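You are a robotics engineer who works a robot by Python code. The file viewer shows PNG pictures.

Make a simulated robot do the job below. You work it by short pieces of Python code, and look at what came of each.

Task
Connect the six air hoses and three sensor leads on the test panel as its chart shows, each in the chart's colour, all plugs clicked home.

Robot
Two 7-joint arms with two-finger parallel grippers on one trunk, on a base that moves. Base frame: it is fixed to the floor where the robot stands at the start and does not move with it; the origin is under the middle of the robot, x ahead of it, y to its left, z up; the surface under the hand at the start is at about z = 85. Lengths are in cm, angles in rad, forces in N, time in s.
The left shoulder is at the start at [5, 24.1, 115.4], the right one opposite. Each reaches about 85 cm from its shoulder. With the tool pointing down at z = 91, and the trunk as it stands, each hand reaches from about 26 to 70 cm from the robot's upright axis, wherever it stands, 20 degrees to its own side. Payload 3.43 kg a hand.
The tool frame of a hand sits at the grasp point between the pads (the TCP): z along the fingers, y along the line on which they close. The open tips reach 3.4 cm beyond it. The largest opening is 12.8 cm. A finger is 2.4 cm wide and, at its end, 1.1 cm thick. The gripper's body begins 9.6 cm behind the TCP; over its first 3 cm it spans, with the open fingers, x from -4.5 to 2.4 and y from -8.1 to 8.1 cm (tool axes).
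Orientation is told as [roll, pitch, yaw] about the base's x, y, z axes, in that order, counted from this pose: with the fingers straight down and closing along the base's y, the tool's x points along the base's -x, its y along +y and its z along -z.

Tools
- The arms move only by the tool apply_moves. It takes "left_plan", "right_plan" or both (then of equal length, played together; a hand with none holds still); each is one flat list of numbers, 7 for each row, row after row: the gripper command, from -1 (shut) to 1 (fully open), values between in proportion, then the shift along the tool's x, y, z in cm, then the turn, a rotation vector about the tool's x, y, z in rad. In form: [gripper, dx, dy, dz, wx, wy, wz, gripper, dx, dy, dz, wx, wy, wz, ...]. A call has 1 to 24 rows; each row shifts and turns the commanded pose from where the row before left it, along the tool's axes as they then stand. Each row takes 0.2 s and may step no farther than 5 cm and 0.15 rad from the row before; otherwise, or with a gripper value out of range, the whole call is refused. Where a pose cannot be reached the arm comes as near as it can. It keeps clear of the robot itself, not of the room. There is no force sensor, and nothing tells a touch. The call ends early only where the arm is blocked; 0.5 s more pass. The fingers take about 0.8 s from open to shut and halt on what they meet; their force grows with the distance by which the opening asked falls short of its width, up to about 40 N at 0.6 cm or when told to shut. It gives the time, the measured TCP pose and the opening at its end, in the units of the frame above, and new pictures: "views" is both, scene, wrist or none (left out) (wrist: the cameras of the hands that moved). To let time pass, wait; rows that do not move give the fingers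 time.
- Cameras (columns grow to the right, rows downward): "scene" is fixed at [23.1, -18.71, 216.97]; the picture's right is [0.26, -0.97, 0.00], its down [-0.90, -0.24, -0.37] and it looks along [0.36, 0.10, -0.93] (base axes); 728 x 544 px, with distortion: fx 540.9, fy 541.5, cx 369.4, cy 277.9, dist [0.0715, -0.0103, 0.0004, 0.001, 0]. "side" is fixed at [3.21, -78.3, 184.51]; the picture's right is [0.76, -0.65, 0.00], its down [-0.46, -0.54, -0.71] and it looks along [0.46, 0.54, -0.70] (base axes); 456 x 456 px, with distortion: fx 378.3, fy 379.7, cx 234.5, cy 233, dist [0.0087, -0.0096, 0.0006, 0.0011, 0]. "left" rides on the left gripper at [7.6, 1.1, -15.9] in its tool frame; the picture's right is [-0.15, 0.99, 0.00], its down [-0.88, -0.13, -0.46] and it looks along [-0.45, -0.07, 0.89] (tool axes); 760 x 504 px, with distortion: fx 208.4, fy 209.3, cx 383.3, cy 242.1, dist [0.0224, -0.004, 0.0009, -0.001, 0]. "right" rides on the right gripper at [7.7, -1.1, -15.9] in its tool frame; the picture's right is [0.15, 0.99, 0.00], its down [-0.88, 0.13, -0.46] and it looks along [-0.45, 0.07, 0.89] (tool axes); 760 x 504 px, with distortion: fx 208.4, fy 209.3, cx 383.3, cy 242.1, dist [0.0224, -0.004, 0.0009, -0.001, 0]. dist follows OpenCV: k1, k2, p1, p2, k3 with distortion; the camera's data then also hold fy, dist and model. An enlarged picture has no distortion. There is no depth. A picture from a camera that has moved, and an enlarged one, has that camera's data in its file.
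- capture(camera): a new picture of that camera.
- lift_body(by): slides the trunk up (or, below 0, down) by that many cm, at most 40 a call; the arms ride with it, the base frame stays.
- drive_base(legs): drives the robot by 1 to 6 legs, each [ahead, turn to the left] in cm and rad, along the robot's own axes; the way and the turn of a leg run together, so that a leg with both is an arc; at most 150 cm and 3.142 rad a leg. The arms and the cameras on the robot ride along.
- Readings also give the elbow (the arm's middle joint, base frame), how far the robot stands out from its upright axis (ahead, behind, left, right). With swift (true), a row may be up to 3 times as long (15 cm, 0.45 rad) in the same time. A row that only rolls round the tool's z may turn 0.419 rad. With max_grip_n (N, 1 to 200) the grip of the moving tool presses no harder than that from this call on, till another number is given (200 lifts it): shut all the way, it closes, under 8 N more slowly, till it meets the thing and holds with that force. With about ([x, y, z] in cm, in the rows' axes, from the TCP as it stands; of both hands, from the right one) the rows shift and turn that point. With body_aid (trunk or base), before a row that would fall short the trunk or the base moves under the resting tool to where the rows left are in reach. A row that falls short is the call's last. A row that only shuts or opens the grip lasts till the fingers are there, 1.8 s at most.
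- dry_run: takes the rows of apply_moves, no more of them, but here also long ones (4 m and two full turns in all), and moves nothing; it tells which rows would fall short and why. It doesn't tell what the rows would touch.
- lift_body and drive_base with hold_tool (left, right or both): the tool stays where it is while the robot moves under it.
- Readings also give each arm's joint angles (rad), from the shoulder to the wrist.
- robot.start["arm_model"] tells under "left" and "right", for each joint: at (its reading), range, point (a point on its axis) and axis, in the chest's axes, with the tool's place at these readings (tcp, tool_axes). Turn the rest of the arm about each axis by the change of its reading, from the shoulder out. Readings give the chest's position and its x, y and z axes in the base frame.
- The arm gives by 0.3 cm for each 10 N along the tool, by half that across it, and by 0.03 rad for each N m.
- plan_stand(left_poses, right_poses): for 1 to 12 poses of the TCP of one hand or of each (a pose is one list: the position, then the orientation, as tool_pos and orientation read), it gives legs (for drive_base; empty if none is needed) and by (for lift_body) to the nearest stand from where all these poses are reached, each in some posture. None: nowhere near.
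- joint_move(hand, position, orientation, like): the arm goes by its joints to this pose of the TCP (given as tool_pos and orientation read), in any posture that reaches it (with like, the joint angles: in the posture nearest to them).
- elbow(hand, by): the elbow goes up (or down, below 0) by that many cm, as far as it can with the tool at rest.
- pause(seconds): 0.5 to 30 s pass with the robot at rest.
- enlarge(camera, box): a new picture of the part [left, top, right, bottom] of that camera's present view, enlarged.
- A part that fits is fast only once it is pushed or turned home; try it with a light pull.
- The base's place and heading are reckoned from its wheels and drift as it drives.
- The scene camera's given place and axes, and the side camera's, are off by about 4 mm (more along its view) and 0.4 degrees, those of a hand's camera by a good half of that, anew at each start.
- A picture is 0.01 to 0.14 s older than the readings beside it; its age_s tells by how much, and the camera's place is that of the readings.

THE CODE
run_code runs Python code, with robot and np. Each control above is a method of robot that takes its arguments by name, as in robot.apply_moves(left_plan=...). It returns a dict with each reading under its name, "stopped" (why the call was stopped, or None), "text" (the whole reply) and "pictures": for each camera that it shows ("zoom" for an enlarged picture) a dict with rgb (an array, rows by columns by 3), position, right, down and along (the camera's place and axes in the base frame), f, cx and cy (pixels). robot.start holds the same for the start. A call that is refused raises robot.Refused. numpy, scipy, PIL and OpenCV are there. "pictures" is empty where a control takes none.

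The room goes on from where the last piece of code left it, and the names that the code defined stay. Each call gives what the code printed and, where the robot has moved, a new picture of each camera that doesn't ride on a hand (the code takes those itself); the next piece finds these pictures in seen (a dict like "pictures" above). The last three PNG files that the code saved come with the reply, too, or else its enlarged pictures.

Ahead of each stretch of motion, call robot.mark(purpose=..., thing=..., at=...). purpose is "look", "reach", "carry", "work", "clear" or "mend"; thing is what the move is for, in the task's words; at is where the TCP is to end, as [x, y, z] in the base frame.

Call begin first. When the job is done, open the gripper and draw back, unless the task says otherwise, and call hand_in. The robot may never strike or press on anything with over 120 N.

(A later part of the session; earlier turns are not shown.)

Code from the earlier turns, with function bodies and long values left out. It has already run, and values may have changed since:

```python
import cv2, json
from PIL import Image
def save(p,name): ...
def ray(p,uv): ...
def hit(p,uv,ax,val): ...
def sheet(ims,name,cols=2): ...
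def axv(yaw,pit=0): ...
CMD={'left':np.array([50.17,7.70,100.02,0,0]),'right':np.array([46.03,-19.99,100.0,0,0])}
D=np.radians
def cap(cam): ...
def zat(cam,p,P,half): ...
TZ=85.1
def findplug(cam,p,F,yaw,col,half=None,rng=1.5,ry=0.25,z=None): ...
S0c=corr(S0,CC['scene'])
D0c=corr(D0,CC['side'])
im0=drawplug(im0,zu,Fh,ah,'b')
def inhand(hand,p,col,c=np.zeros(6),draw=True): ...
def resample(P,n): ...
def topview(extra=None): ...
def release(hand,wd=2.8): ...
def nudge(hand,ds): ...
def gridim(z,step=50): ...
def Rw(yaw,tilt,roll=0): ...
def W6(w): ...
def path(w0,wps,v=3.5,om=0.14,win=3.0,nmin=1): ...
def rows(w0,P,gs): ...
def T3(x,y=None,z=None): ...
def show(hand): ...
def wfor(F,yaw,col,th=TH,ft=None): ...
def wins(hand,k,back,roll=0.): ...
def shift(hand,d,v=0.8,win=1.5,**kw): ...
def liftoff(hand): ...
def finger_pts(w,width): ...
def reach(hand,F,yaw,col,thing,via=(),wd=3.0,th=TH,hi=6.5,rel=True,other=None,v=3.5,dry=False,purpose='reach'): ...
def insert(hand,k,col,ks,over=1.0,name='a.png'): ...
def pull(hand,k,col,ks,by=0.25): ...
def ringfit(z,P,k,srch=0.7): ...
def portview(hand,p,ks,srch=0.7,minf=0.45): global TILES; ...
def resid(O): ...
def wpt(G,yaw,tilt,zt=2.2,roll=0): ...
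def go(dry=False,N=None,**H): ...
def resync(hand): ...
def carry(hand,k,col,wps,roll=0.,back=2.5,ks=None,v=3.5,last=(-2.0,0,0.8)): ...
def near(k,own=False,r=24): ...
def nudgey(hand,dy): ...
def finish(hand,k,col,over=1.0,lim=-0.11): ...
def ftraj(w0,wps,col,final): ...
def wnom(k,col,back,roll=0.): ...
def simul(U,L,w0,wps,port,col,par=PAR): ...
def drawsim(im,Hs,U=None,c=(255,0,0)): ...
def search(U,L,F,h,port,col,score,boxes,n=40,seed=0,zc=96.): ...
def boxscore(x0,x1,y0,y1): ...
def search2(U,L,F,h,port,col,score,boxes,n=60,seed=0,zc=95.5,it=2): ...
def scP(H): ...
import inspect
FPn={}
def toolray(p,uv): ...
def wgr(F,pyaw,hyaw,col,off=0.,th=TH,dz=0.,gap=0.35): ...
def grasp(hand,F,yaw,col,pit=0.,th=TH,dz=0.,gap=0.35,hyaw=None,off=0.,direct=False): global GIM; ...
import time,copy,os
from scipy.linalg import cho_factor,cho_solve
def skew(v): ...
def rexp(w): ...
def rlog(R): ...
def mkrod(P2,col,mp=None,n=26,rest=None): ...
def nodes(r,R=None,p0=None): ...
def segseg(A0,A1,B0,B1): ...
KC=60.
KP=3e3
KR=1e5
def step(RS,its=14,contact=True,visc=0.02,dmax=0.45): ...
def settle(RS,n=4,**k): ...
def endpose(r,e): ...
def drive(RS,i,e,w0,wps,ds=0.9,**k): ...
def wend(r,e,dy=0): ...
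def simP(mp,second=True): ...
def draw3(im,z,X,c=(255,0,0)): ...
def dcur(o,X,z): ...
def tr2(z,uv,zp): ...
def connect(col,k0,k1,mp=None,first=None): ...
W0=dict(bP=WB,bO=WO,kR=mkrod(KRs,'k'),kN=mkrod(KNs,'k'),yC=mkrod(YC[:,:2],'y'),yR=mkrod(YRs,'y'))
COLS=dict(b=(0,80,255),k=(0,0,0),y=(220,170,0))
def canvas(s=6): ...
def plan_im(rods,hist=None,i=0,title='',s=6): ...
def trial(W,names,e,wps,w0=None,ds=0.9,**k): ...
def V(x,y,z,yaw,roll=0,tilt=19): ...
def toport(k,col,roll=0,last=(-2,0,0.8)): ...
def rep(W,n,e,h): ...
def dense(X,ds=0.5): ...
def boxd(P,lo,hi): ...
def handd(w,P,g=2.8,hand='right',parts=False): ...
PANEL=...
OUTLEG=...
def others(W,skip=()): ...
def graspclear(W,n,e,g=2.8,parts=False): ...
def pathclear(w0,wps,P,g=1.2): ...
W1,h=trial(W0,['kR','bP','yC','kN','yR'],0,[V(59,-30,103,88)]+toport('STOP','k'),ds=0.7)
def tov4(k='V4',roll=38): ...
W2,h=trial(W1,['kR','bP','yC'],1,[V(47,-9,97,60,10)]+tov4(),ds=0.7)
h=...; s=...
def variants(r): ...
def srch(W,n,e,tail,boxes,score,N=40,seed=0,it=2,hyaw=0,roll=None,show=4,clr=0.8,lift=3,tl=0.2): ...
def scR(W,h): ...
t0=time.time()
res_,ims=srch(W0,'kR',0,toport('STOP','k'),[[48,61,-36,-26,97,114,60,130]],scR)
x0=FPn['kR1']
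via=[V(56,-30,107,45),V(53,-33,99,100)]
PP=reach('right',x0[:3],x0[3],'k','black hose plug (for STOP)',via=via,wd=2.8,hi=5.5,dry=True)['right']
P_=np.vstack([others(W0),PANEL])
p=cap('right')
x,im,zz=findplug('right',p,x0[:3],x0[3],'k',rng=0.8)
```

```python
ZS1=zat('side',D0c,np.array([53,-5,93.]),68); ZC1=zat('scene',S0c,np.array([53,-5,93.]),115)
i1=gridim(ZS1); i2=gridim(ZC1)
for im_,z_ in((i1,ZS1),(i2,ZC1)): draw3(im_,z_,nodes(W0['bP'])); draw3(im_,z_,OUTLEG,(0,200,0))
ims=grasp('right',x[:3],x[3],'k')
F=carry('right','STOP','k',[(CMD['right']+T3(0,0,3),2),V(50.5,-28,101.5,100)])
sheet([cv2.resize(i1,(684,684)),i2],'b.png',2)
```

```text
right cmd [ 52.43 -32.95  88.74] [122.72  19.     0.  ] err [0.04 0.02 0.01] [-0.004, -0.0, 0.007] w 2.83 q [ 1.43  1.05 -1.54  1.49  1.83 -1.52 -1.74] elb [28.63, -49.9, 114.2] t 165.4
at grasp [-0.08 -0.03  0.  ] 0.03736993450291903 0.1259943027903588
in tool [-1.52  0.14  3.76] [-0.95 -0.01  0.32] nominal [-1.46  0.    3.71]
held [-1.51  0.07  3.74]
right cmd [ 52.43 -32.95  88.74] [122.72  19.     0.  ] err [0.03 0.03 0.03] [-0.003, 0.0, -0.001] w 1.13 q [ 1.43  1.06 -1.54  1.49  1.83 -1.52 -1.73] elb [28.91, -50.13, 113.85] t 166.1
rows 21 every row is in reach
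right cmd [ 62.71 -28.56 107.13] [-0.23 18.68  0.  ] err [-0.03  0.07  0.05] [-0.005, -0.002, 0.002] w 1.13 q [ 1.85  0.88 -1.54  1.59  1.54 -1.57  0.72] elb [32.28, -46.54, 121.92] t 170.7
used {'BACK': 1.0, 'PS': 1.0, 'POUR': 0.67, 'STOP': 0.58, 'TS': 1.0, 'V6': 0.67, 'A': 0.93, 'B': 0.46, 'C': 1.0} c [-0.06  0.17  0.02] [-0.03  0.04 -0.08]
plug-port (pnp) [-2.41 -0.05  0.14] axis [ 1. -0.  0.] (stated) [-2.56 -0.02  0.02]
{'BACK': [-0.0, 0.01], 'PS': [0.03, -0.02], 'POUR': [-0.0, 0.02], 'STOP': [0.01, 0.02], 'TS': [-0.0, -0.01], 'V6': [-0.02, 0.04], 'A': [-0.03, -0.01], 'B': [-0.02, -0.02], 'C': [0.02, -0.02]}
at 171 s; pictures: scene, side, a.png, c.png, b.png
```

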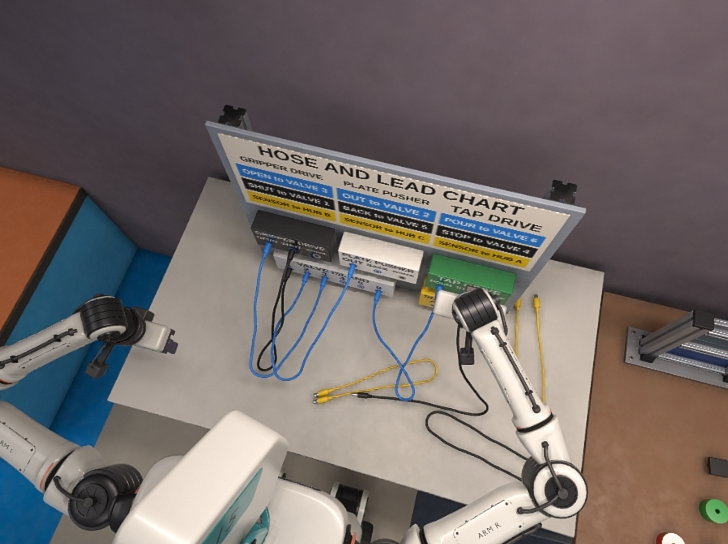

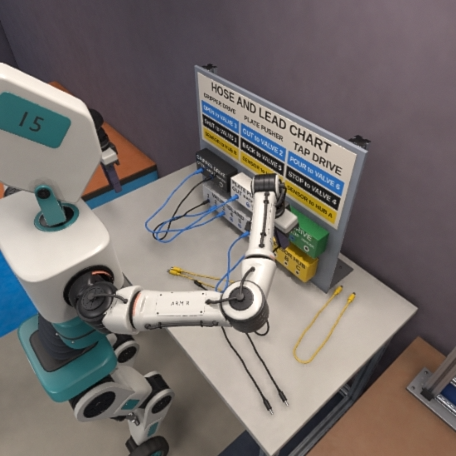

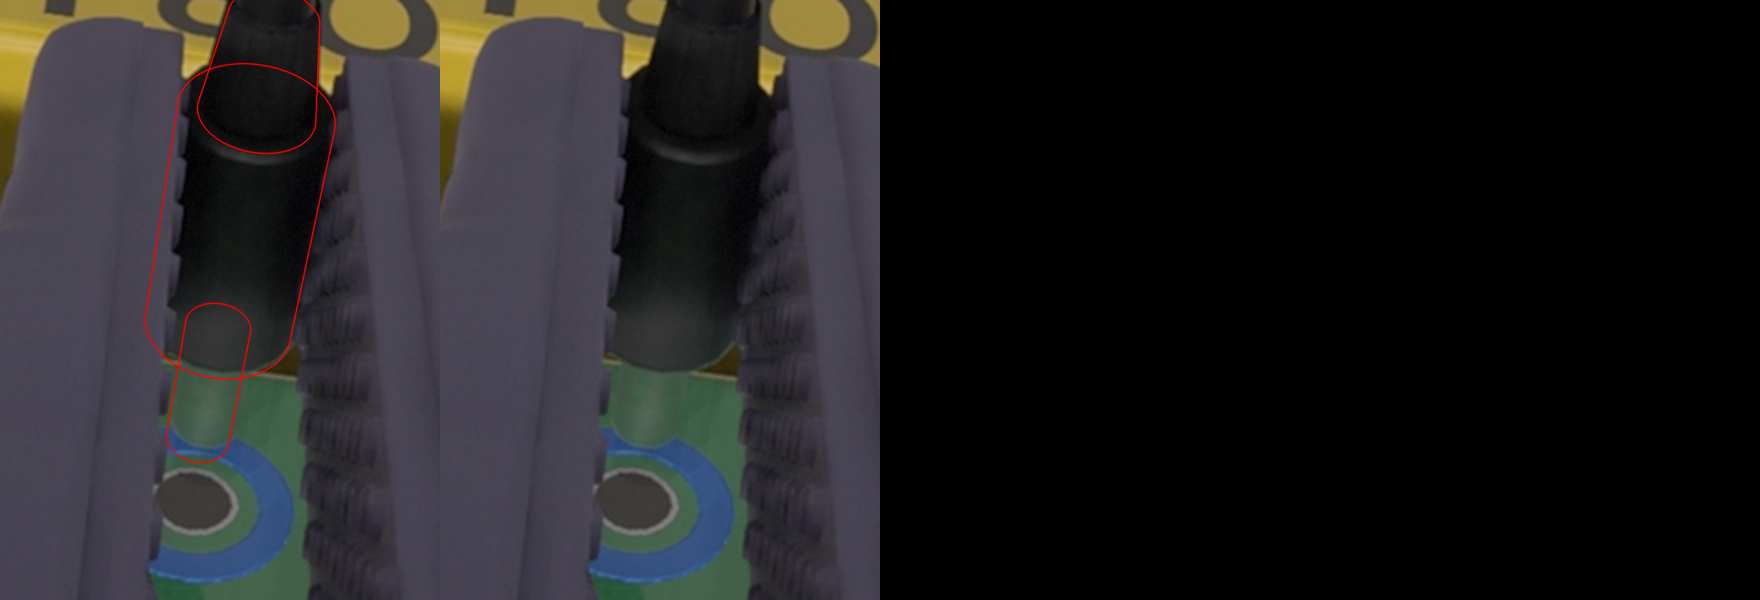

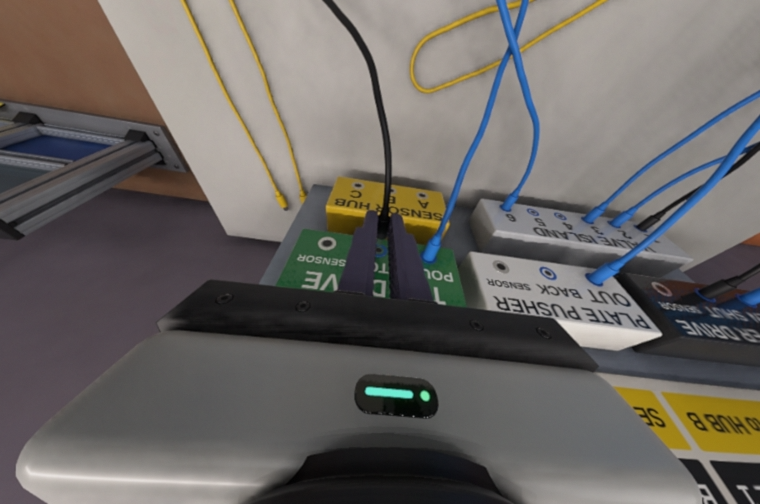

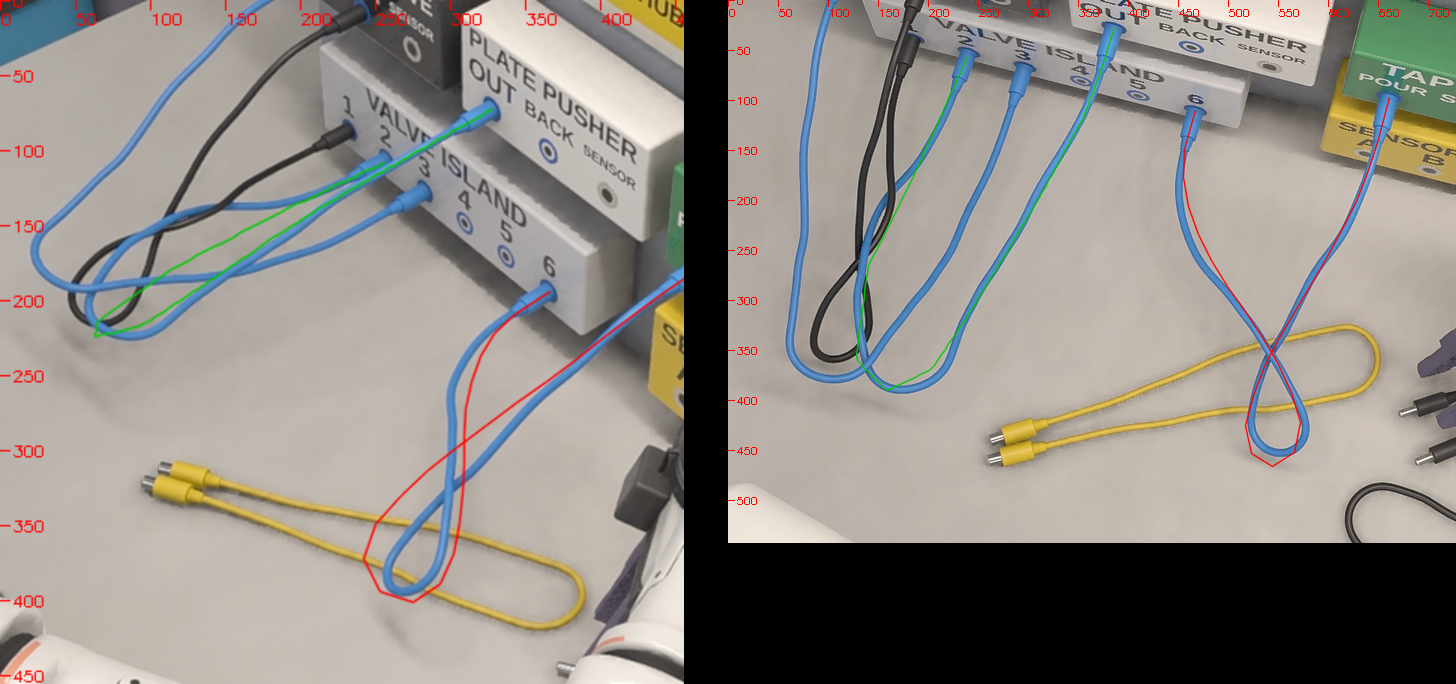

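```python
p=cap('right'); i2=inhand('right',p,'k'); 
g=lambda a:(255*(a/255.)**0.6).astype(np.uint8)
sheet([g(ims[0]),g(i2[0]),g(ims[1]),g(i2[1])],'a.png',4)
```

```text
at 171 s; pictures: a.png
```

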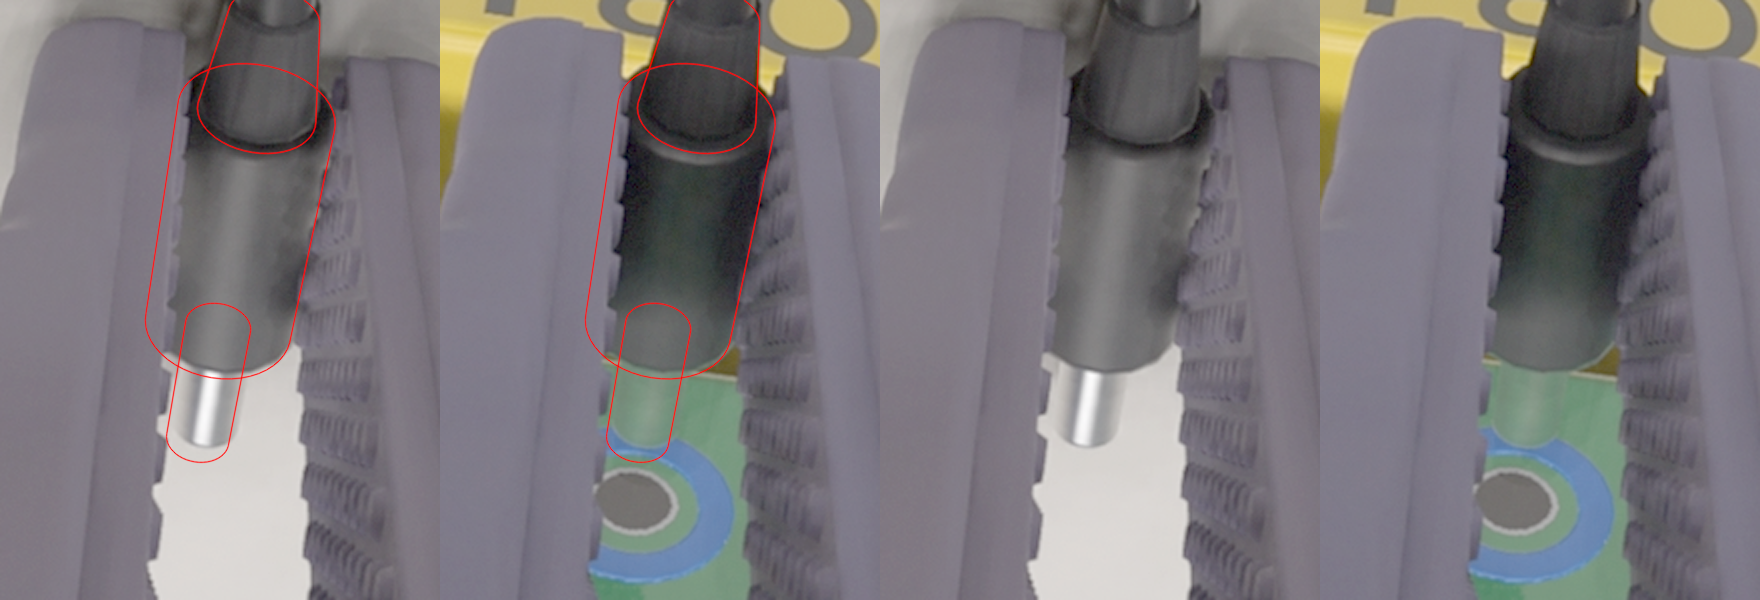

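```python
nudge('right',-0.1); nudgey('right',0.02)
finish('right','STOP','k')
top=topview(); Image.fromarray(top).save('b.png')
z2=zat('scene',S0c,np.array([43,-10,86.]),62); z1=zat('side',D0c,np.array([43,-10,86.]),40); sheet([gridim(z2),gridim(z1)],'c.png',2)
```

```text
offset [ 2.51  0.02 -0.14]
right cmd [ 64.46 -28.53 106.99] [-0.23 18.68  0.  ] err [-0.15  0.04  0.15] [-0.007, -0.001, 0.002] w 1.13 q [ 1.84  0.84 -1.55  1.52  1.53 -1.55  0.68] elb [33.14, -45.61, 122.28] t 172.0
entered [-0.99  0.    0.04]
right cmd [ 66.23 -28.54 106.99] [-0.23 18.68  0.  ] err [-0.9  -0.09  0.17] [-0.007, 0.023, 0.004] w 1.13 q [ 1.83  0.79 -1.55  1.43  1.54 -1.56  0.64] elb [34.24, -44.68, 122.65] t 173.1
plug-port [ 0.02  0.03 -0.01] on axis [0.005, 0.03, 0.0]
right cmd [ 64.98 -28.53 106.99] [-0.23 18.68  0.  ] err [0.23 0.08 0.03] [-0.005, -0.009, 0.001] w 1.12 q [ 1.83  0.82 -1.55  1.49  1.52 -1.54  0.67] elb [33.57, -45.36, 122.41] t 174.1
plug-port [ 0.    0.04 -0.03] on axis [-0.032, 0.034, 0.0]
at 174 s; pictures: scene, side, a.png, b.png, c.png
```

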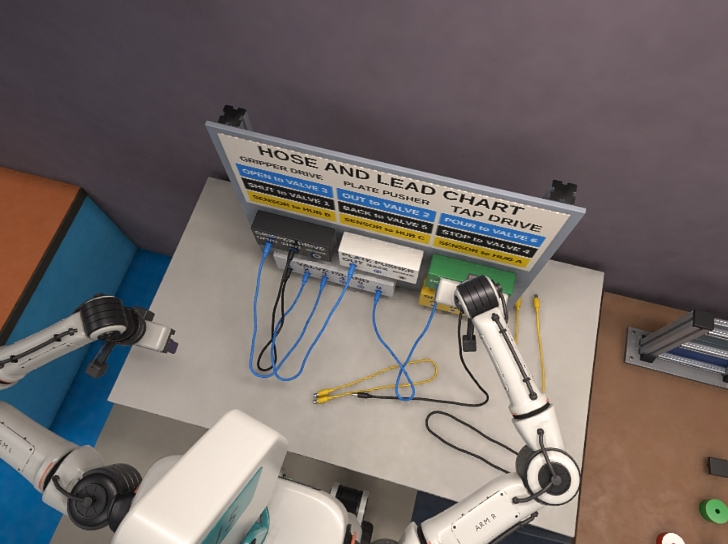

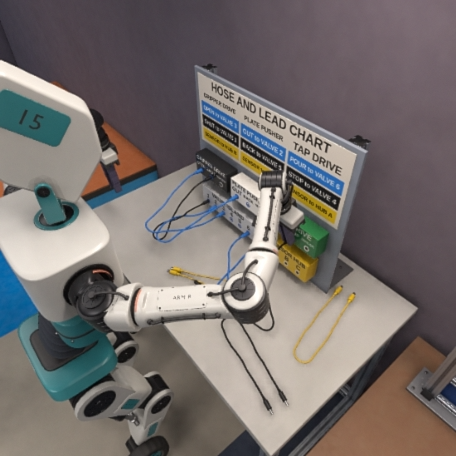

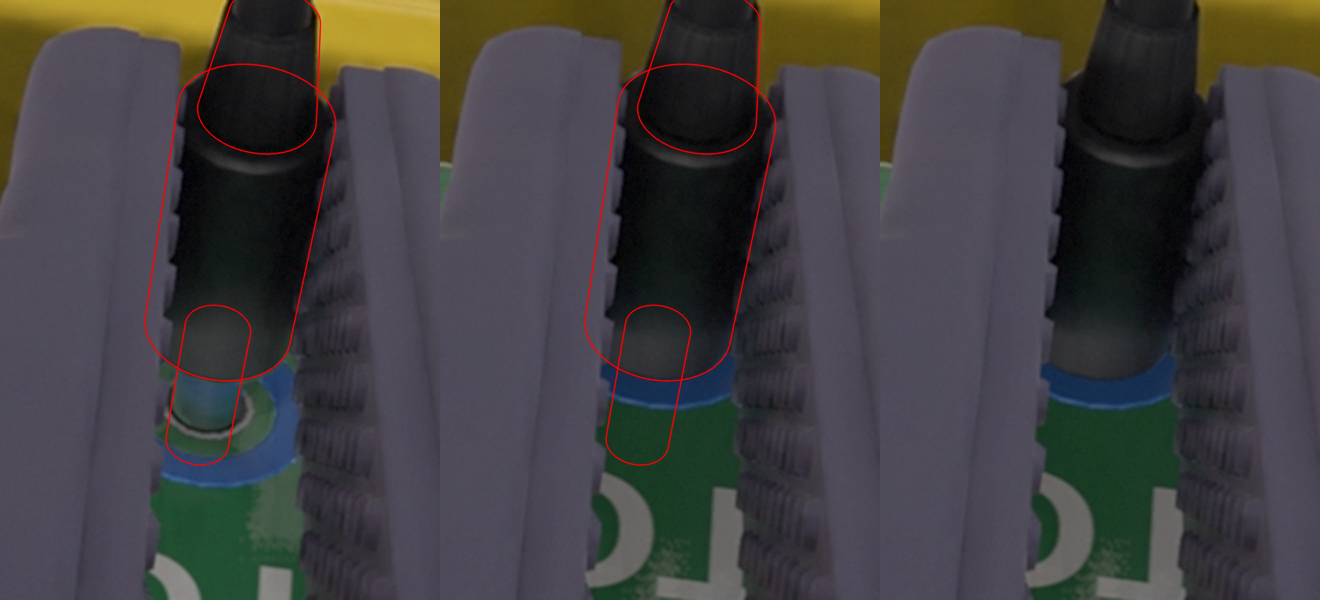

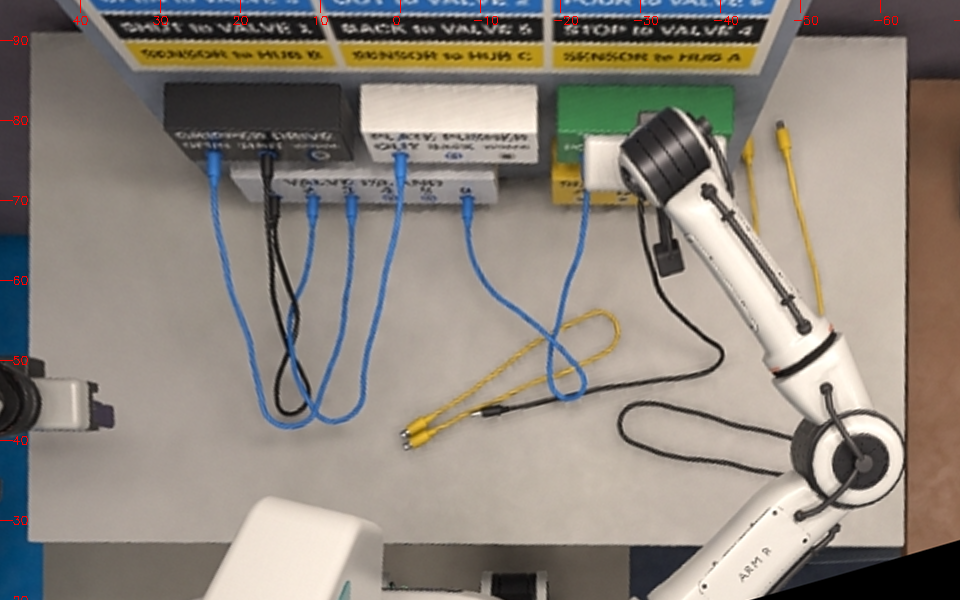

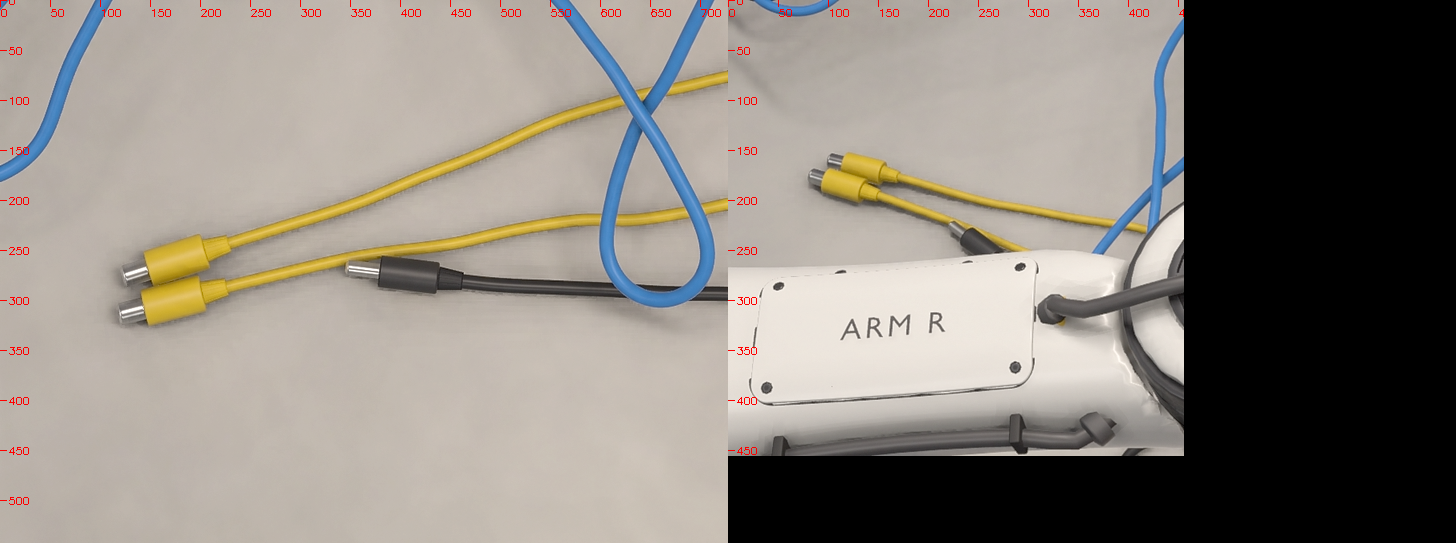

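```python
from scipy.ndimage import gaussian_filter1d
def tri_curve(z1,p1,z2,p2,n=110,m=200):
    A,_=resample(np.array(p1,float),n); B_,_=resample(np.array(p2,float),m); a=np.array([ray(z1,q) for q in A]); b=np.array([ray(z2,q) for q in B_]); a/=np.linalg.norm(a,axis=1)[:,None]; b/=np.linalg.norm(b,axis=1)[:,None]
    w=z1['position']-z2['position']; ab=a@b.T; da=(a@w)[:,None]; db=(b@w)[None]; s=(ab*db-da)/(1-ab**2); t=(db-ab*da)/(1-ab**2); P=z1['position']+s[...,None]*a[:,None]; C=np.linalg.norm(P-(z2['position']+t[...,None]*b[None]),axis=2)**2
    Dm=C[0]+0.002*np.arange(m)**2; bp=[]
    for i in range(1,n):
        best=np.full(m,1e9); arg=np.zeros(m,int)
        for k in range(0,9):
            c=Dm[:m-k]+0.25*(P[i,k:,2]-P[i-1,:m-k,2])**2; up_=c<best[k:]; best[k:][up_]=c[up_]; arg[k:][up_]=k
        Dm=best+C[i]; bp.append(arg)
    j=np.argmin(Dm+0.002*(m-1-np.arange(m))**2); js=[j]
    for arg in bp[::-1]: j-=arg[j]; js.append(j)
    js=js[::-1]; X=P[np.arange(n),js]; print('err',np.sqrt(C[np.arange(n),js].mean()).round(2),'len',np.linalg.norm(np.diff(gaussian_filter1d(X,1.5,axis=0,mode='nearest'),axis=0),axis=1).sum().round(1)); return gaussian_filter1d(X,1.5,axis=0,mode='nearest')
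sh=lambda L:np.array(L,float)-[728,0]; sd=lambda L:(np.array(L,float)+0.5)/1.5-0.5
C1=tri_curve(ZC1,sh([(1112,35),(1103,85),(1075,140),(1045,185),(1015,238),(985,280),(960,325),(945,365),(925,385),(898,390),(872,378),(860,345),(858,305),(862,260),(875,215),(895,188),(925,155),(945,115),(957,85),(966,55)]),ZS1,sd([(495,110),(455,128),(400,160),(350,195),(300,232),(255,262),(210,295),(170,322),(135,336),(105,332),(90,310),(98,275),(125,243),(165,220),(210,207),(260,206),(310,195),(355,172),(390,158)]))
C2=tri_curve(ZC1,sh([(1023,68),(1013,115),(998,160),(975,205),(957,250),(930,285),(895,330),(868,365),(850,377),(825,378),(800,368),(790,340),(793,300),(800,260),(804,215),(803,160),(808,100),(820,45),(830,5)]),ZS1,sd([(428,192),(390,210),(340,233),(280,255),(230,273),(170,283),(110,288),(70,283),(42,268),(35,243),(50,215),(85,187),(125,150),(160,105),(195,68),(230,28),(265,0)]))
C3=tri_curve(ZC1,sh([(910,40),(900,80),(892,130),(891,190),(880,230),(862,258),(835,295),(818,325),(815,345),(832,359),(855,353),(867,330),(866,300),(860,250),(862,195),(872,140),(888,90),(900,45),(912,8)]),ZS1,sd([(352,130),(310,150),(260,180),(225,205),(190,225),(140,238),(100,255),(76,285),(80,312),(105,323),(130,308),(148,275),(158,235),(180,195),(210,145),(245,90),(285,48),(325,25),(365,10)]))
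for C_ in (C1,C2,C3): print(np.round(C_[::7],1).tolist())
xk,im,zz=findplug('scene',S0c,hit(z2,(378,271),2,85.7),D(100),'k',rng=0.6)
xy0,im0,zz=findplug('scene',S0c,hit(z2,(148,267),2,85.8),D(123),'y',rng=0.4,ry=0.15); xy1,im1,zz=findplug('scene',S0c,hit(z2,(143,308),2,85.8),D(118),'y',rng=0.4,ry=0.15); sheet([im,im0,im1],'a.png',3)
```

```text
Traceback (most recent call last):
  File "code100", line 16, in <module>
    C1=tri_curve(ZC1,sh([(1112,35),(1103,85),(1075,140),(1045,185),(1015,238),(985,280),(960,325),(945,365),(925,385),(898,390),(872,378),(860,345),(858,305),(862,260),(875,215),(895,188),(925,155),(945,115),(957,85),(966,55)]),ZS1,sd([(495,110),(455,128),(400,160),(350,195),(300,232),(255,262),(210,295),(170,322),(135,336),(105,332),(90,310),(98,275),(125,243),(165,220),(210,207),(260,206),(310,195),(355,172),(390,158)]))
  File "code100", line 6, in tri_curve
    Dm=C[0]+0.002*np.arange(m)**2; bp=[]
       ~~~~^~~~~~~~~~~~~~~~~~~~~~
ValueError: operands could not be broadcast together with shapes (201,) (200,)
at 174 s; pictures: none, as the robot has not moved
```

```python
src=inspect.getsource(tri_curve).replace("resample(np.array(p1,float),n)","resample(np.array(p1,float),n-1)").replace("resample(np.array(p2,float),m)","resample(np.array(p2,float),m-1)"); exec(src)
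C1=tri_curve(ZC1,sh([(1112,35),(1103,85),(1075,140),(1045,185),(1015,238),(985,280),(960,325),(945,365),(925,385),(898,390),(872,378),(860,345),(858,305),(862,260),(875,215),(895,188),(925,155),(945,115),(957,85),(966,55)]),ZS1,sd([(495,110),(455,128),(400,160),(350,195),(300,232),(255,262),(210,295),(170,322),(135,336),(105,332),(90,310),(98,275),(125,243),(165,220),(210,207),(260,206),(310,195),(355,172),(390,158)]))
C2=tri_curve(ZC1,sh([(1023,68),(1013,115),(998,160),(975,205),(957,250),(930,285),(895,330),(868,365),(850,377),(825,378),(800,368),(790,340),(793,300),(800,260),(804,215),(803,160),(808,100),(820,45),(830,5)]),ZS1,sd([(428,192),(390,210),(340,233),(280,255),(230,273),(170,283),(110,288),(70,283),(42,268),(35,243),(50,215),(85,187),(125,150),(160,105),(195,68),(230,28),(265,0)]))
C3=tri_curve(ZC1,sh([(910,40),(900,80),(892,130),(891,190),(880,230),(862,258),(835,295),(818,325),(815,345),(832,359),(855,353),(867,330),(866,300),(860,250),(862,195),(872,140),(888,90),(900,45),(912,8)]),ZS1,sd([(352,130),(310,150),(260,180),(225,205),(190,225),(140,238),(100,255),(76,285),(80,312),(105,323),(130,308),(148,275),(158,235),(180,195),(210,145),(245,90),(285,48),(325,25),(365,10)]))
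for C_ in (C1,C2,C3): print(np.round(C_[::7],1).tolist())
xk,im,zz=findplug('scene',S0c,hit(z2,(378,271),2,85.7),D(100),'k',rng=0.6)
xy0,im0,zz=findplug('scene',S0c,hit(z2,(148,267),2,85.8),D(123),'y',rng=0.4,ry=0.15); xy1,im1,zz=findplug('scene',S0c,hit(z2,(143,308),2,85.8),D(118),'y',rng=0.4,ry=0.15); sheet([im,im0,im1],'a.png',2)
```

```text
err 0.08 len 61.4
err 0.1 len 57.9
err 0.08 len 58.2
[[67.1, -2.9, 104.1], [63.3, -3.3, 104.7], [59.9, -2.6, 103.7], [56.9, -1.2, 101.6], [53.8, -0.1, 99.6], [50.7, 1.3, 97.6], [47.6, 2.7, 95.3], [44.1, 3.1, 94.5], [41.3, 5.1, 94.1], [41.9, 8.5, 94.4], [45.0, 10.0, 95.6], [48.8, 11.1, 95.1], [52.9, 11.6, 93.9], [56.9, 10.6, 92.6], [61.0, 9.6, 92.0], [65.1, 9.3, 92.1]]
[[67.6, 4.9, 91.3], [63.6, 4.4, 92.1], [59.4, 4.4, 92.6], [55.5, 4.9, 92.8], [51.6, 5.2, 93.3], [48.2, 6.5, 93.6], [44.6, 7.5, 94.5], [41.2, 8.6, 96.1], [40.2, 11.6, 96.8], [42.4, 13.7, 97.7], [45.8, 14.4, 98.2], [49.2, 14.9, 98.9], [52.4, 15.8, 100.1], [55.8, 16.8, 100.9], [59.0, 17.0, 102.5], [62.3, 17.0, 103.9]]
[[67.6, 14.2, 91.3], [63.8, 13.7, 91.9], [59.9, 12.8, 92.6], [56.1, 11.5, 93.5], [52.5, 11.0, 93.6], [49.1, 11.8, 93.6], [45.9, 12.9, 93.2], [43.1, 13.3, 90.8], [43.6, 11.0, 89.2], [46.7, 10.8, 90.2], [49.4, 11.6, 93.3], [52.2, 12.2, 95.8], [54.9, 12.2, 98.6], [57.4, 11.7, 101.9], [60.2, 11.2, 104.2], [63.5, 11.3, 104.7]]
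scene plug [ 43.38 -10.31  85.7 ] 98.0 res 0.11
scene plug [41.03 -1.2  85.8 ] 122.4 res 0.15
scene plug [39.48 -1.52 85.8 ] 119.5 res 0.11
at 174 s; pictures: a.png
```

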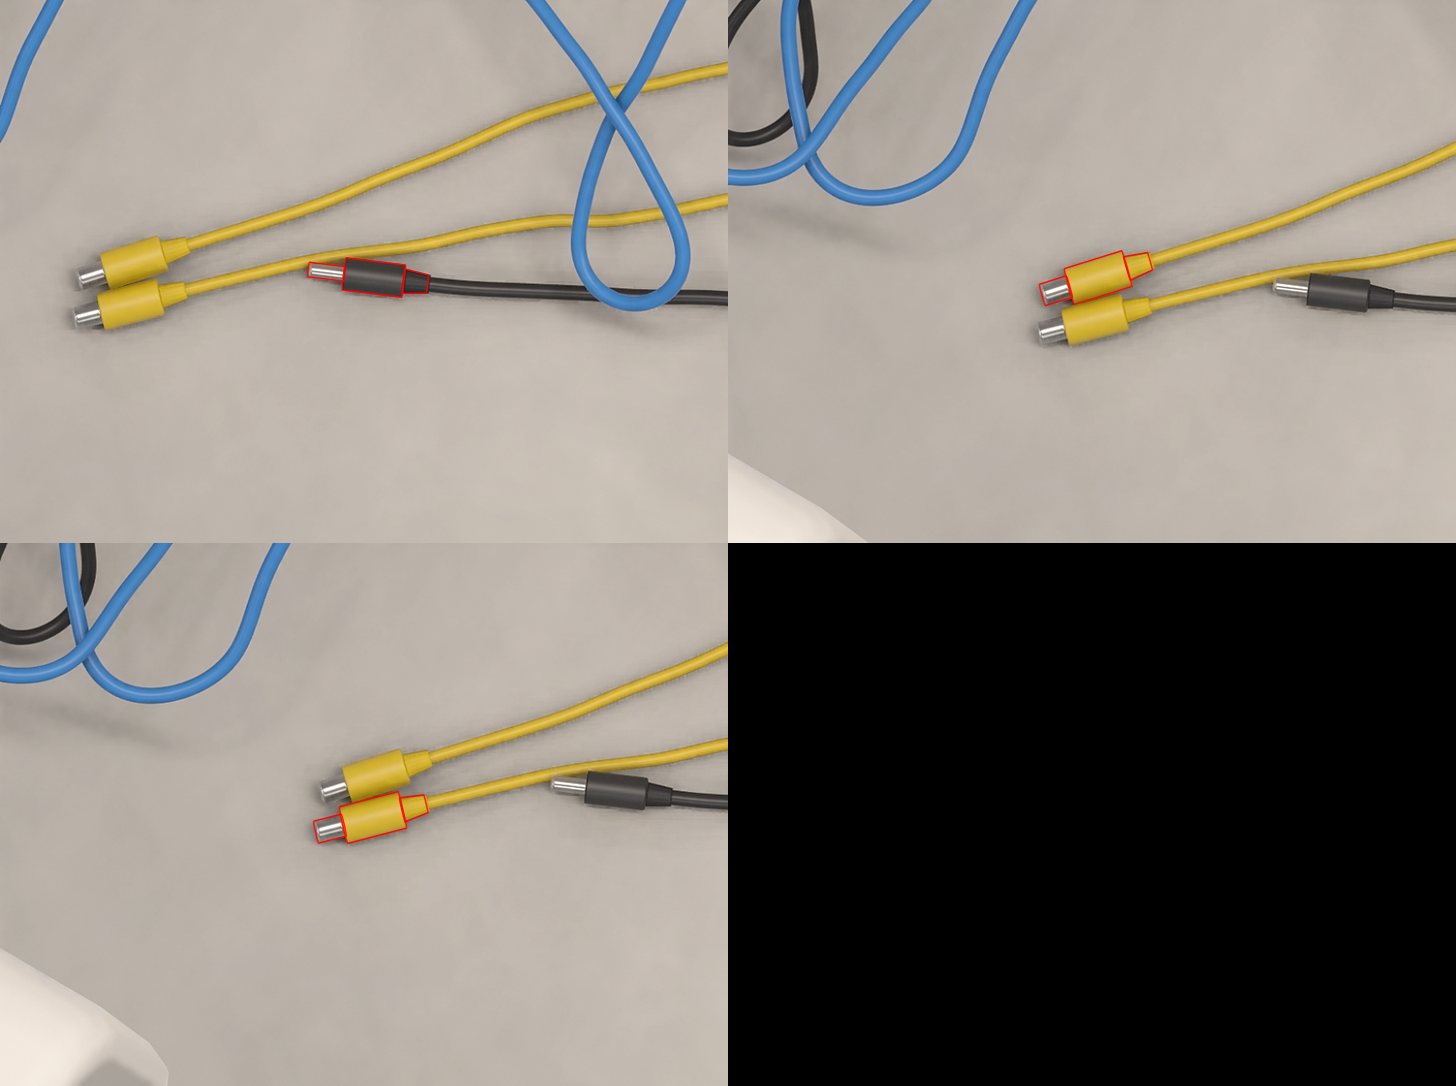

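```python
STAT=[np.array(C_[np.round(np.linspace(0,len(C_)-1,26)).astype(int)])-[0,0,0.5] for C_ in (C1,C2,C3)]
LEFTC=np.vstack([dense(s_) for s_ in STAT])
def step(RS,its=14,contact=True,visc=0.02,dmax=0.45,stat=()):
    X0=[nodes(r) for r in RS]; nn=sum(map(len,X0)); XS=np.vstack(stat) if len(stat) else np.zeros((0,3)); al_=X0+list(stat); off=np.cumsum([0]+[len(x) for x in al_]); od=np.cumsum([0]+[3+3*len(r['l']) for r in RS]); Xp=np.vstack(X0); XA=np.vstack([Xp,XS]); rad=np.concatenate([r['rad'] for r in RS]); ra=np.r_[rad,np.full(len(XS),0.45)]; wt=np.concatenate([r['wt'] for r in RS]); mu=RS[0]['mu']
    sg=np.concatenate([np.arange(off[i],off[i+1]-1) for i in range(len(al_))]); rid=np.repeat(np.arange(len(al_)),np.diff(off)); sr=np.minimum(ra[sg],ra[sg+1])+0.05; a=[]
    if contact:
        M_=(XA[sg]+XA[sg+1])/2; nd=(sg<nn).sum(); I,J_=np.nonzero(np.triu(np.linalg.norm(M_[:nd,None]-M_[None],axis=2)<5.5,1)); ok=(rid[sg[I]]!=rid[sg[J_]])|(J_-I>3); I=I[ok];J_=J_[ok]; a=sg[I];b=sg[J_]; rr=sr[I]+sr[J_]
    N=np.concatenate([r['N'] for r in RS]); mv=9; dvp=None
    for it in range(its):
        X=np.vstack([nodes(r) for r in RS]); g=np.zeros((nn,3)); hd=np.zeros((nn,3)); CT=[]
        g[:,2]+=wt; pen=TZ+rad-X[:,2]; g[:,2]-=KC*np.maximum(pen,0); hd[:,2]+=KC*(pen>-0.005)+np.where((pen<=-0.005)&(pen>-0.15),3,0); N=0.5*N+0.5*np.minimum(KC*np.maximum(pen,0),25)
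        dx=X-Xp; cf=mu*N/np.sqrt((dx[:,:2]**2).sum(1)+0.02**2); g[:,:2]+=cf[:,None]*dx[:,:2]; hd[:,:2]+=(cf if it else mu*N/0.3)[:,None]; g+=visc*dx; hd+=visc
        pw=np.where((X[:,1]>-41.5)&(X[:,1]<24.3)&(X[:,0]<74),X[:,0]-72.3,-1); g[:,0]+=KC*np.maximum(pw,0); hd[:,0]+=KC*(pw>0)
        if len(a):
            Xa=np.vstack([X,XS]); s,t,dv=segseg(Xa[a],Xa[a+1],Xa[b],Xa[b+1]); ds=np.linalg.norm(dv,axis=1)+1e-9
            if dvp is None: dvp=dv.copy()
            fl=((dv*dvp).sum(1)<0)&(ds<1.5)&(s>0)&(s<1)&(t>0)&(t<1); ds=np.where(fl,-ds,ds); dvp=np.where(fl[:,None],-dv,dv)
            for m in np.nonzero(ds<rr)[0]:
                nv=dv[m]/ds[m]; ids=np.array([a[m],a[m]+1,b[m],b[m]+1]); co=np.array([1-s[m],s[m],t[m]-1,-t[m]])
                if b[m]>=nn: ids=ids[:2];co=co[:2]
                f=KC*(rr[m]-ds[m]); rel=co@dx[ids]; rel=rel-nv*(rel@nv); c2=mu*min(f,15)/np.sqrt(rel@rel+0.05**2)
                g[ids]+=co[:,None]*(-f*nv+c2*rel); CT.append((ids,co,(KC-c2)*np.outer(nv,nv)+c2*np.eye(3)))
        J=np.zeros((3*nn,od[-1])); H=np.zeros((od[-1],od[-1])); G=np.zeros(od[-1])
        for i,r in enumerate(RS):
            n=len(r['l']); R=r['R']; d=R[:,:,0]*r['l'][:,None]; gw=np.zeros((n,3)); Ls=np.zeros((n,n)); idx=np.arange(n-1)
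            e=rlog(np.transpose(R[:-1]@r['Q0'],(0,2,1))@R[1:]); tq=r['k']*np.einsum('nij,nj->ni',R[1:],e); gw[1:]+=tq; gw[:-1]-=tq
            Ls[idx,idx]+=r['k'];Ls[idx+1,idx+1]+=r['k'];Ls[idx,idx+1]-=r['k'];Ls[idx+1,idx]-=r['k']; Ls[np.arange(n),np.arange(n)]+=3.
            for e_,c in enumerate(r['c']):
                if c is not None:
                    j=off[i] if e_==0 else off[i+1]-1; q=0 if e_==0 else n-1; g[j]+=KP*(X[j]-c[0]); hd[j]+=KP; gw[q]+=KR*rlog(R[q]@c[1].T); Ls[q,q]+=KR
            if it>0:
                Gd=np.cumsum(g[off[i]+1:off[i+1]][::-1],0)[::-1]; Ls[np.arange(n),np.arange(n)]+=np.clip(-(Gd*d).sum(1),0,80)
            T=np.tril(np.ones((n+1,n)),-1); sr_=slice(3*off[i],3*off[i+1]); sc_=slice(od[i],od[i+1]); Ji=np.hstack([np.tile(np.eye(3),(n+1,1)),(T[:,None,:,None]*np.transpose(-skew(d),(1,0,2))[None]).reshape(3*(n+1),3*n)]); J[sr_,sc_]=Ji
            H[sc_,sc_]=Ji.T@(hd.ravel()[sr_,None]*Ji)
            for c_ in range(3): H[od[i]+3+c_:od[i+1]:3,od[i]+3+c_:od[i+1]:3]+=Ls
            G[od[i]+3:od[i+1]]=gw.ravel()
        for ids,co,K_ in CT: Jc=np.tensordot(co,J.reshape(nn,3,-1)[ids],1); H+=Jc.T@(K_@Jc)
        G+=J.T@g.ravel(); dq=-cho_solve(cho_factor(H,check_finite=False),G,check_finite=False)
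        dX=(J@dq).reshape(-1,3); mv=np.abs(dX).max(); al=min(1,dmax/(mv+1e-9)); zz=(X[:,2]-TZ-rad); dn=(dX[:,2]<-1e-6)&(zz>0.005)
        if dn.any(): al=min(al,max(((zz[dn]+0.08)/-dX[dn,2]).min(),0.25*al))
        for i,r in enumerate(RS):
            r['p0']=r['p0']+al*dq[od[i]:od[i]+3]; r['R']=rexp(al*dq[od[i]+3:od[i+1]].reshape(-1,3))@r['R']
        if mv<0.012 and it>1: break
    for i,r in enumerate(RS): r['N']=N[off[i]:off[i+1]]
    return it
def snap(W,n,e,F,hdeg,rel=True,z=0):
    r=W[n]; w0=wend(r,e); w1=wfor(F,D(hdeg),r['col']); w1[3]+=2*np.pi*np.round((w0[3]-w1[3])/(2*np.pi)); drive([r],0,e,w0,[w1],ds=0.4)
    if rel: r['c'][e]=None; settle([r],3)
    print(n,endpose(r,e))
def plan_im(rods,hist=None,i=0,title='',s=6):
    im,f=canvas(s)
    if hist:
        for h in hist[::max(len(hist)//7,1)]: cv2.polylines(im,[f(h[i])],False,(170,210,170),1,cv2.LINE_AA)
    segs=[]
    for X,c in [(nodes(r),r['col']) for r in rods]+list(zip(STAT,SCOL)):
        for j in range(len(X)-1): segs.append(((X[j,2]+X[j+1,2])/2,X[j],X[j+1],c,j in(0,len(X)-2)))
    for z,a,b,c,pl in sorted(segs,key=lambda t:t[0]):
        if z>86.6: m=0.15*(b-a); cv2.line(im,tuple(f(a+m)),tuple(f(b-m)),(255,255,255),6)
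        cv2.line(im,tuple(f(a)),tuple(f(b)),COLS[c],6 if pl else 1 if z<86.6 else 2 if z<95 else 3,cv2.LINE_AA)
    cv2.putText(im,title,(30,14),0,0.45,(200,0,0),1); return im
SCOL=['b','b','k']
W1=dict(W0); W1['kR']=variants(W0['kR'])[2]; W1,h=trial(W1,['kR'],0,[V(50.5,-28,101.5,100)]+toport('STOP','k')); snap(W1,'kR',1,xk[:3],98)
ims=[]; t0=time.time()
for via in ([V(46,-3,103,80),V(54,4,107,25)],[V(38,6,97,115),V(38,14,104,70),V(52,9,107,20)],[V(36,4,103,90),V(40,8,107,20)]):
  for yb in (0.35,0.9):
    Wy=dict(W1); Wy['yC']=copy.deepcopy(W1['yC']); Wy['yC']['k']*=yb/0.6
    W,h=trial(Wy,['yC'],0,via+toport('GS','y',last=(-2,0,0.3)),ds=0.7,stat=STAT[:2]); s=rep(W,'yC',0,h)+' cl %.1f %.1f'%graspclear(W,'yC',1); print(s); ims.append(plan_im(W.values(),h,0,s))
print(time.time()-t0); sheet(ims[0::2]+ims[1::2],'a.png',3)
```

```text
kR (array([43.64, -9.85, 85.5 ]), np.float64(107.88303458592249), np.float64(-3.5526900798484875))
yC free (31,4,85.7) h159 p2 minx 31 cl 1.8 18.7
yC free (31,17,85.5) h137 p-5 minx 31 cl 1.3 20.9
yC free (25,7,85.7) h162 p1 minx 25 cl 4.9 24.3
yC free (24,15,85.5) h156 p-6 minx 23 cl 3.4 25.5
yC free (27,15,85.7) h144 p2 minx 27 cl 4.1 23.8
yC free (33,24,85.5) h128 p-5 minx 26 cl 2.4 21.6
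6.727320671081543
at 174 s; pictures: a.png
```

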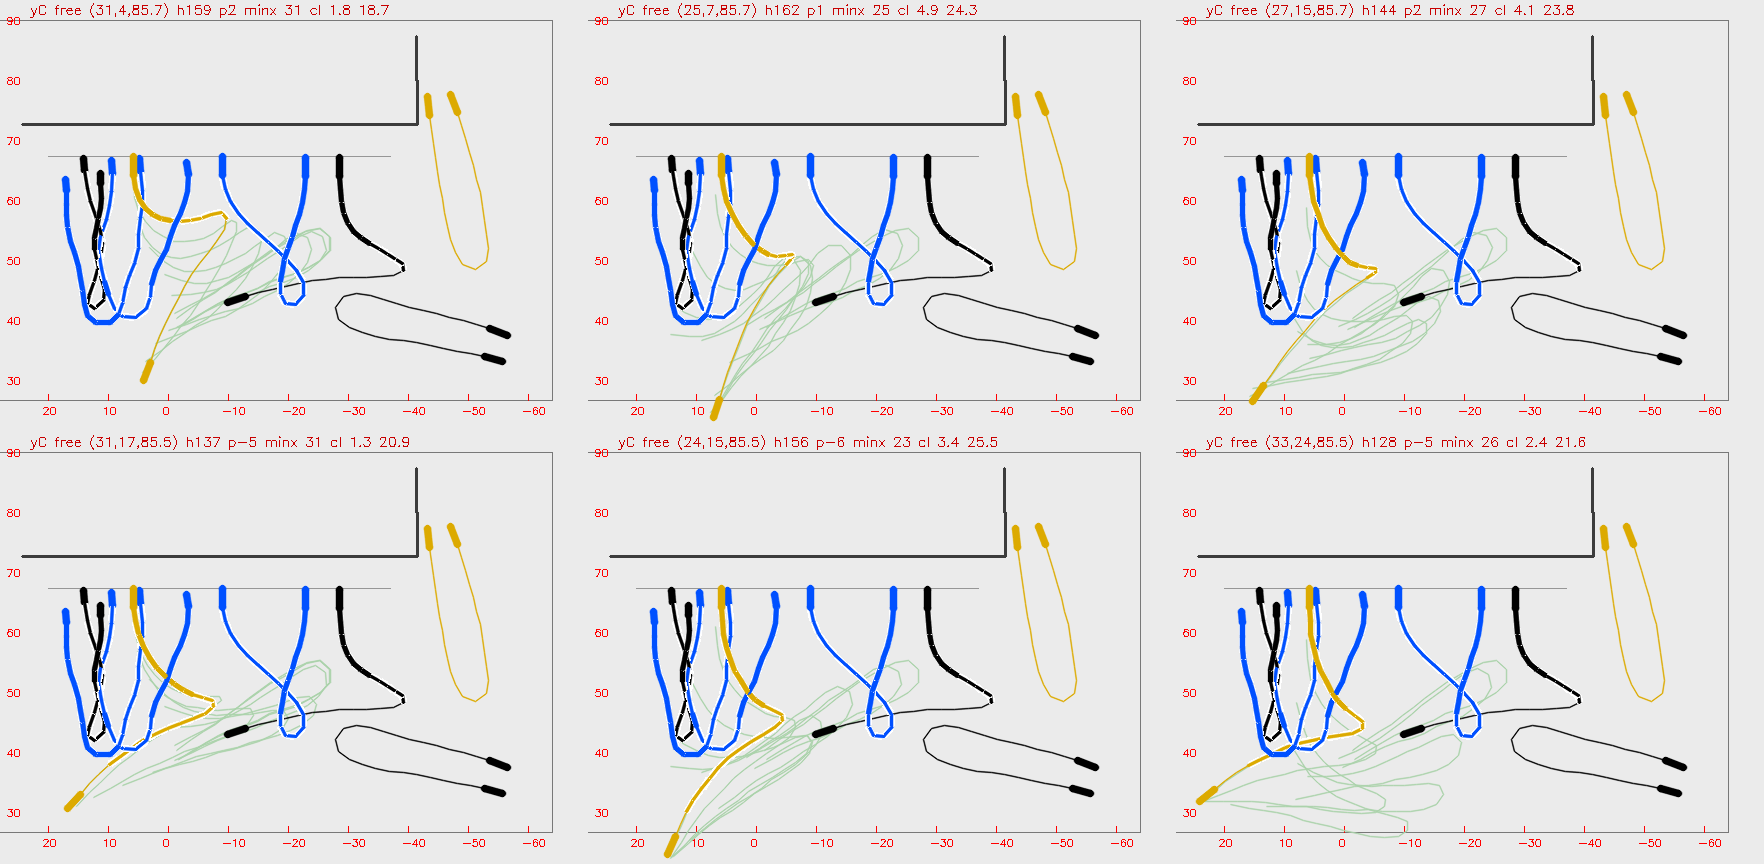

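```python
def wcorner(P,yaw,tilt,c=0.06): R=Rw(yaw,tilt); return np.r_[np.array([P[0],P[1],TZ+c])-R@[1.2,0,3.4],yaw,tilt,0]
ak=axv(xk[3]); lk=axv(xk[3]+np.pi/2)   # lk points to -x
Pk=hit(z2,(520,285),2,85.4); print('cable',Pk,(Pk-xk[:3])@ak,(Pk-xk[:3])@lk)
for uv in [(378,252),(440,244),(490,232),(540,221)]: q=hit(z2,uv,2,85.33)-xk[:3]; print('yellow',round(q@ak,2),round(q@lk,2))
OPEN_=2.5; wh=wcorner(xk[:3]-5.9*ak+(OPEN_/2-0.65)*lk,xk[3],D(11),0.1)
P_=np.vstack([others(W1,['kR']),PANEL]); print(handd(wh,P_,OPEN_,parts=True))
via=[V(55,-24,111,35),V(46,-17,103,80,0,14)]
spec=dict(wps=[liftoff('right')]+via+[wh+T3(0,0.6,7.5),(wh+T3(0,0,2.8),2)],g=OPEN_,v=3.5,om=0.148,win=2.5)
PP=go(dry=True,right=spec)['right']; P_=np.vstack([others(W1),PANEL]); print([round(float(handd(w,P_,2.6)),1) for w in PP])
# later carry
W1b=dict(W1); W1b['kR']=copy.deepcopy(W1['kR']); snap(W1b,'kR',1,xk[:3]+2.2*lk,102)
pre=wnom('V4','k',2.5,D(38)); print(pre)
w0=wend(W1b['kR'],1); P_=np.vstack([others(W1,['kR']),PANEL])
for via in ([V(44,-8,96,70,8),V(54,-5,96,20,32)],[V(45,-7,97,60,15),V(55,-4,96,12,36)]):
    wps=[w0+T3(0,0.5,3)]+via+[pre+T3(-2.5,-0.8,0.6),pre]; print([round(float(handd(w,P_,1.2)),1) for w in path(w0,wps,3.5,0.148,2.2)])
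```

```text
cable [ 44.35 -15.97  85.4 ] -5.734585890591284 -0.17035340178084993
yellow 0.18 -0.81
yellow -2.3 -1.44
yellow -4.27 -2.17
yellow -6.26 -2.87
{'tip': 0.3, 'fin': 1.7, 'root': 0.7, 'hous': 1.1, 'wrist': 6.5, 'cam': 7.7}
rows 19 every row is in reach
[1.0, 1.6, 2.6, 3.5, 4.2, 5.2, 5.9, 5.6, 5.1, 4.7, 4.3, 3.9, 3.2, 2.5, 2.5, 2.4, 1.9, 1.4, 1.3]
kR (array([ 41.45, -10.32,  85.49]), np.float64(113.15100792016396), np.float64(-3.650174262233187))
[62.92 -1.62 93.95 -0.    0.33  0.66]
[1.0, 1.9, 3.3, 4.1, 4.9, 5.7, 6.4, 6.7, 6.4, 5.7, 5.0, 4.3, 3.5, 3.2, 2.6, 2.1, 1.9, 1.4, 0.9]
[1.0, 1.9, 3.3, 4.1, 4.8, 5.6, 6.3, 6.9, 6.9, 5.9, 4.9, 3.8, 2.9, 2.6, 2.5, 1.9, 1.8, 1.4, 0.9]
at 174 s; pictures: scene, side
```

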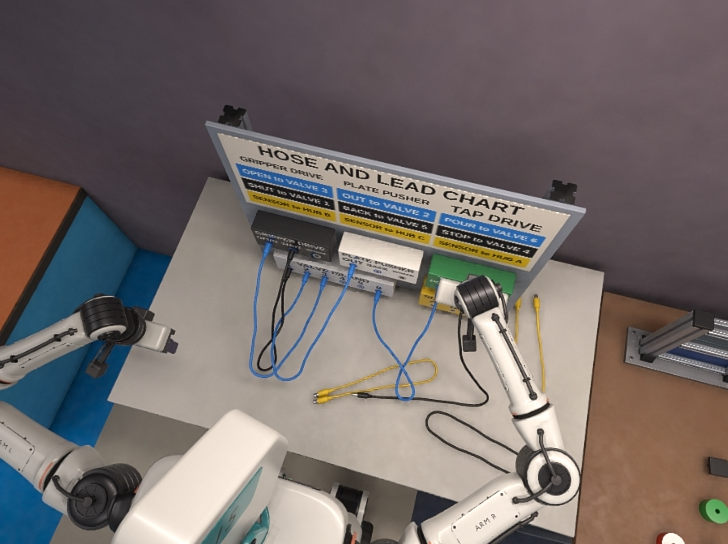

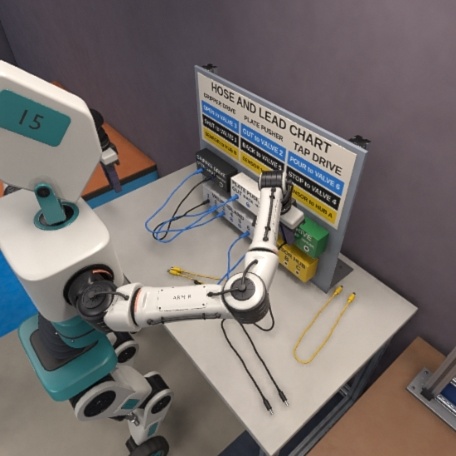

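```python
release('right',2.6)
robot.mark(purpose='reach',thing='black hose plug (for VALVE 4)',at=wfor(xk[:3]+2.2*lk,xk[3],'k')[:3].tolist()); go(right=spec)
p=cap('right'); x,im,zz=findplug('right',p,xk[:3],xk[3],'k',rng=0.6)
z_=zat('right',p,xk[:3]-4*ak,60); im=gridim(z_)
def fingers_on_table(im,z,w,g,c=(255,0,0)):
    R=Rw(*w[3:])
    for s in(-1,1):
        Q=np.array([w[:3]+R@[a,s*b,3.4] for a,b in((1.2,g/2),(-1.2,g/2),(-1.2,g/2+1.1),(1.2,g/2+1.1),(1.2,g/2))]); Q[:,2]=85.35; draw3(im,z,Q,c)
    return im
fingers_on_table(im,z_,wh,OPEN_); Image.fromarray(im).save('a.png'); save(p,'b.png')
```

```text
right cmd [ 64.98 -28.53 106.99] [-0.23 18.68  0.  ] err [-0.04  0.11  0.18] [-0.006, 0.0, 0.003] w 2.59 q [ 1.83  0.82 -1.55  1.49  1.52 -1.55  0.67] elb [33.56, -45.56, 122.3] t 174.9
right cmd [ 43.53 -15.71  91.57] [98.01 11.    0.  ] err [0.07 0.01 0.15] [0.001, 0.001, 0.004] w 2.59 q [ 1.53  0.93 -1.57  2.15  1.62 -1.39 -0.5 ] elb [32.07, -47.7, 115.05] t 179.2
right plug [ 43.38 -10.19  85.7 ] 98.0 res 0.15
at 179 s; pictures: scene, side, a.png, b.png
```

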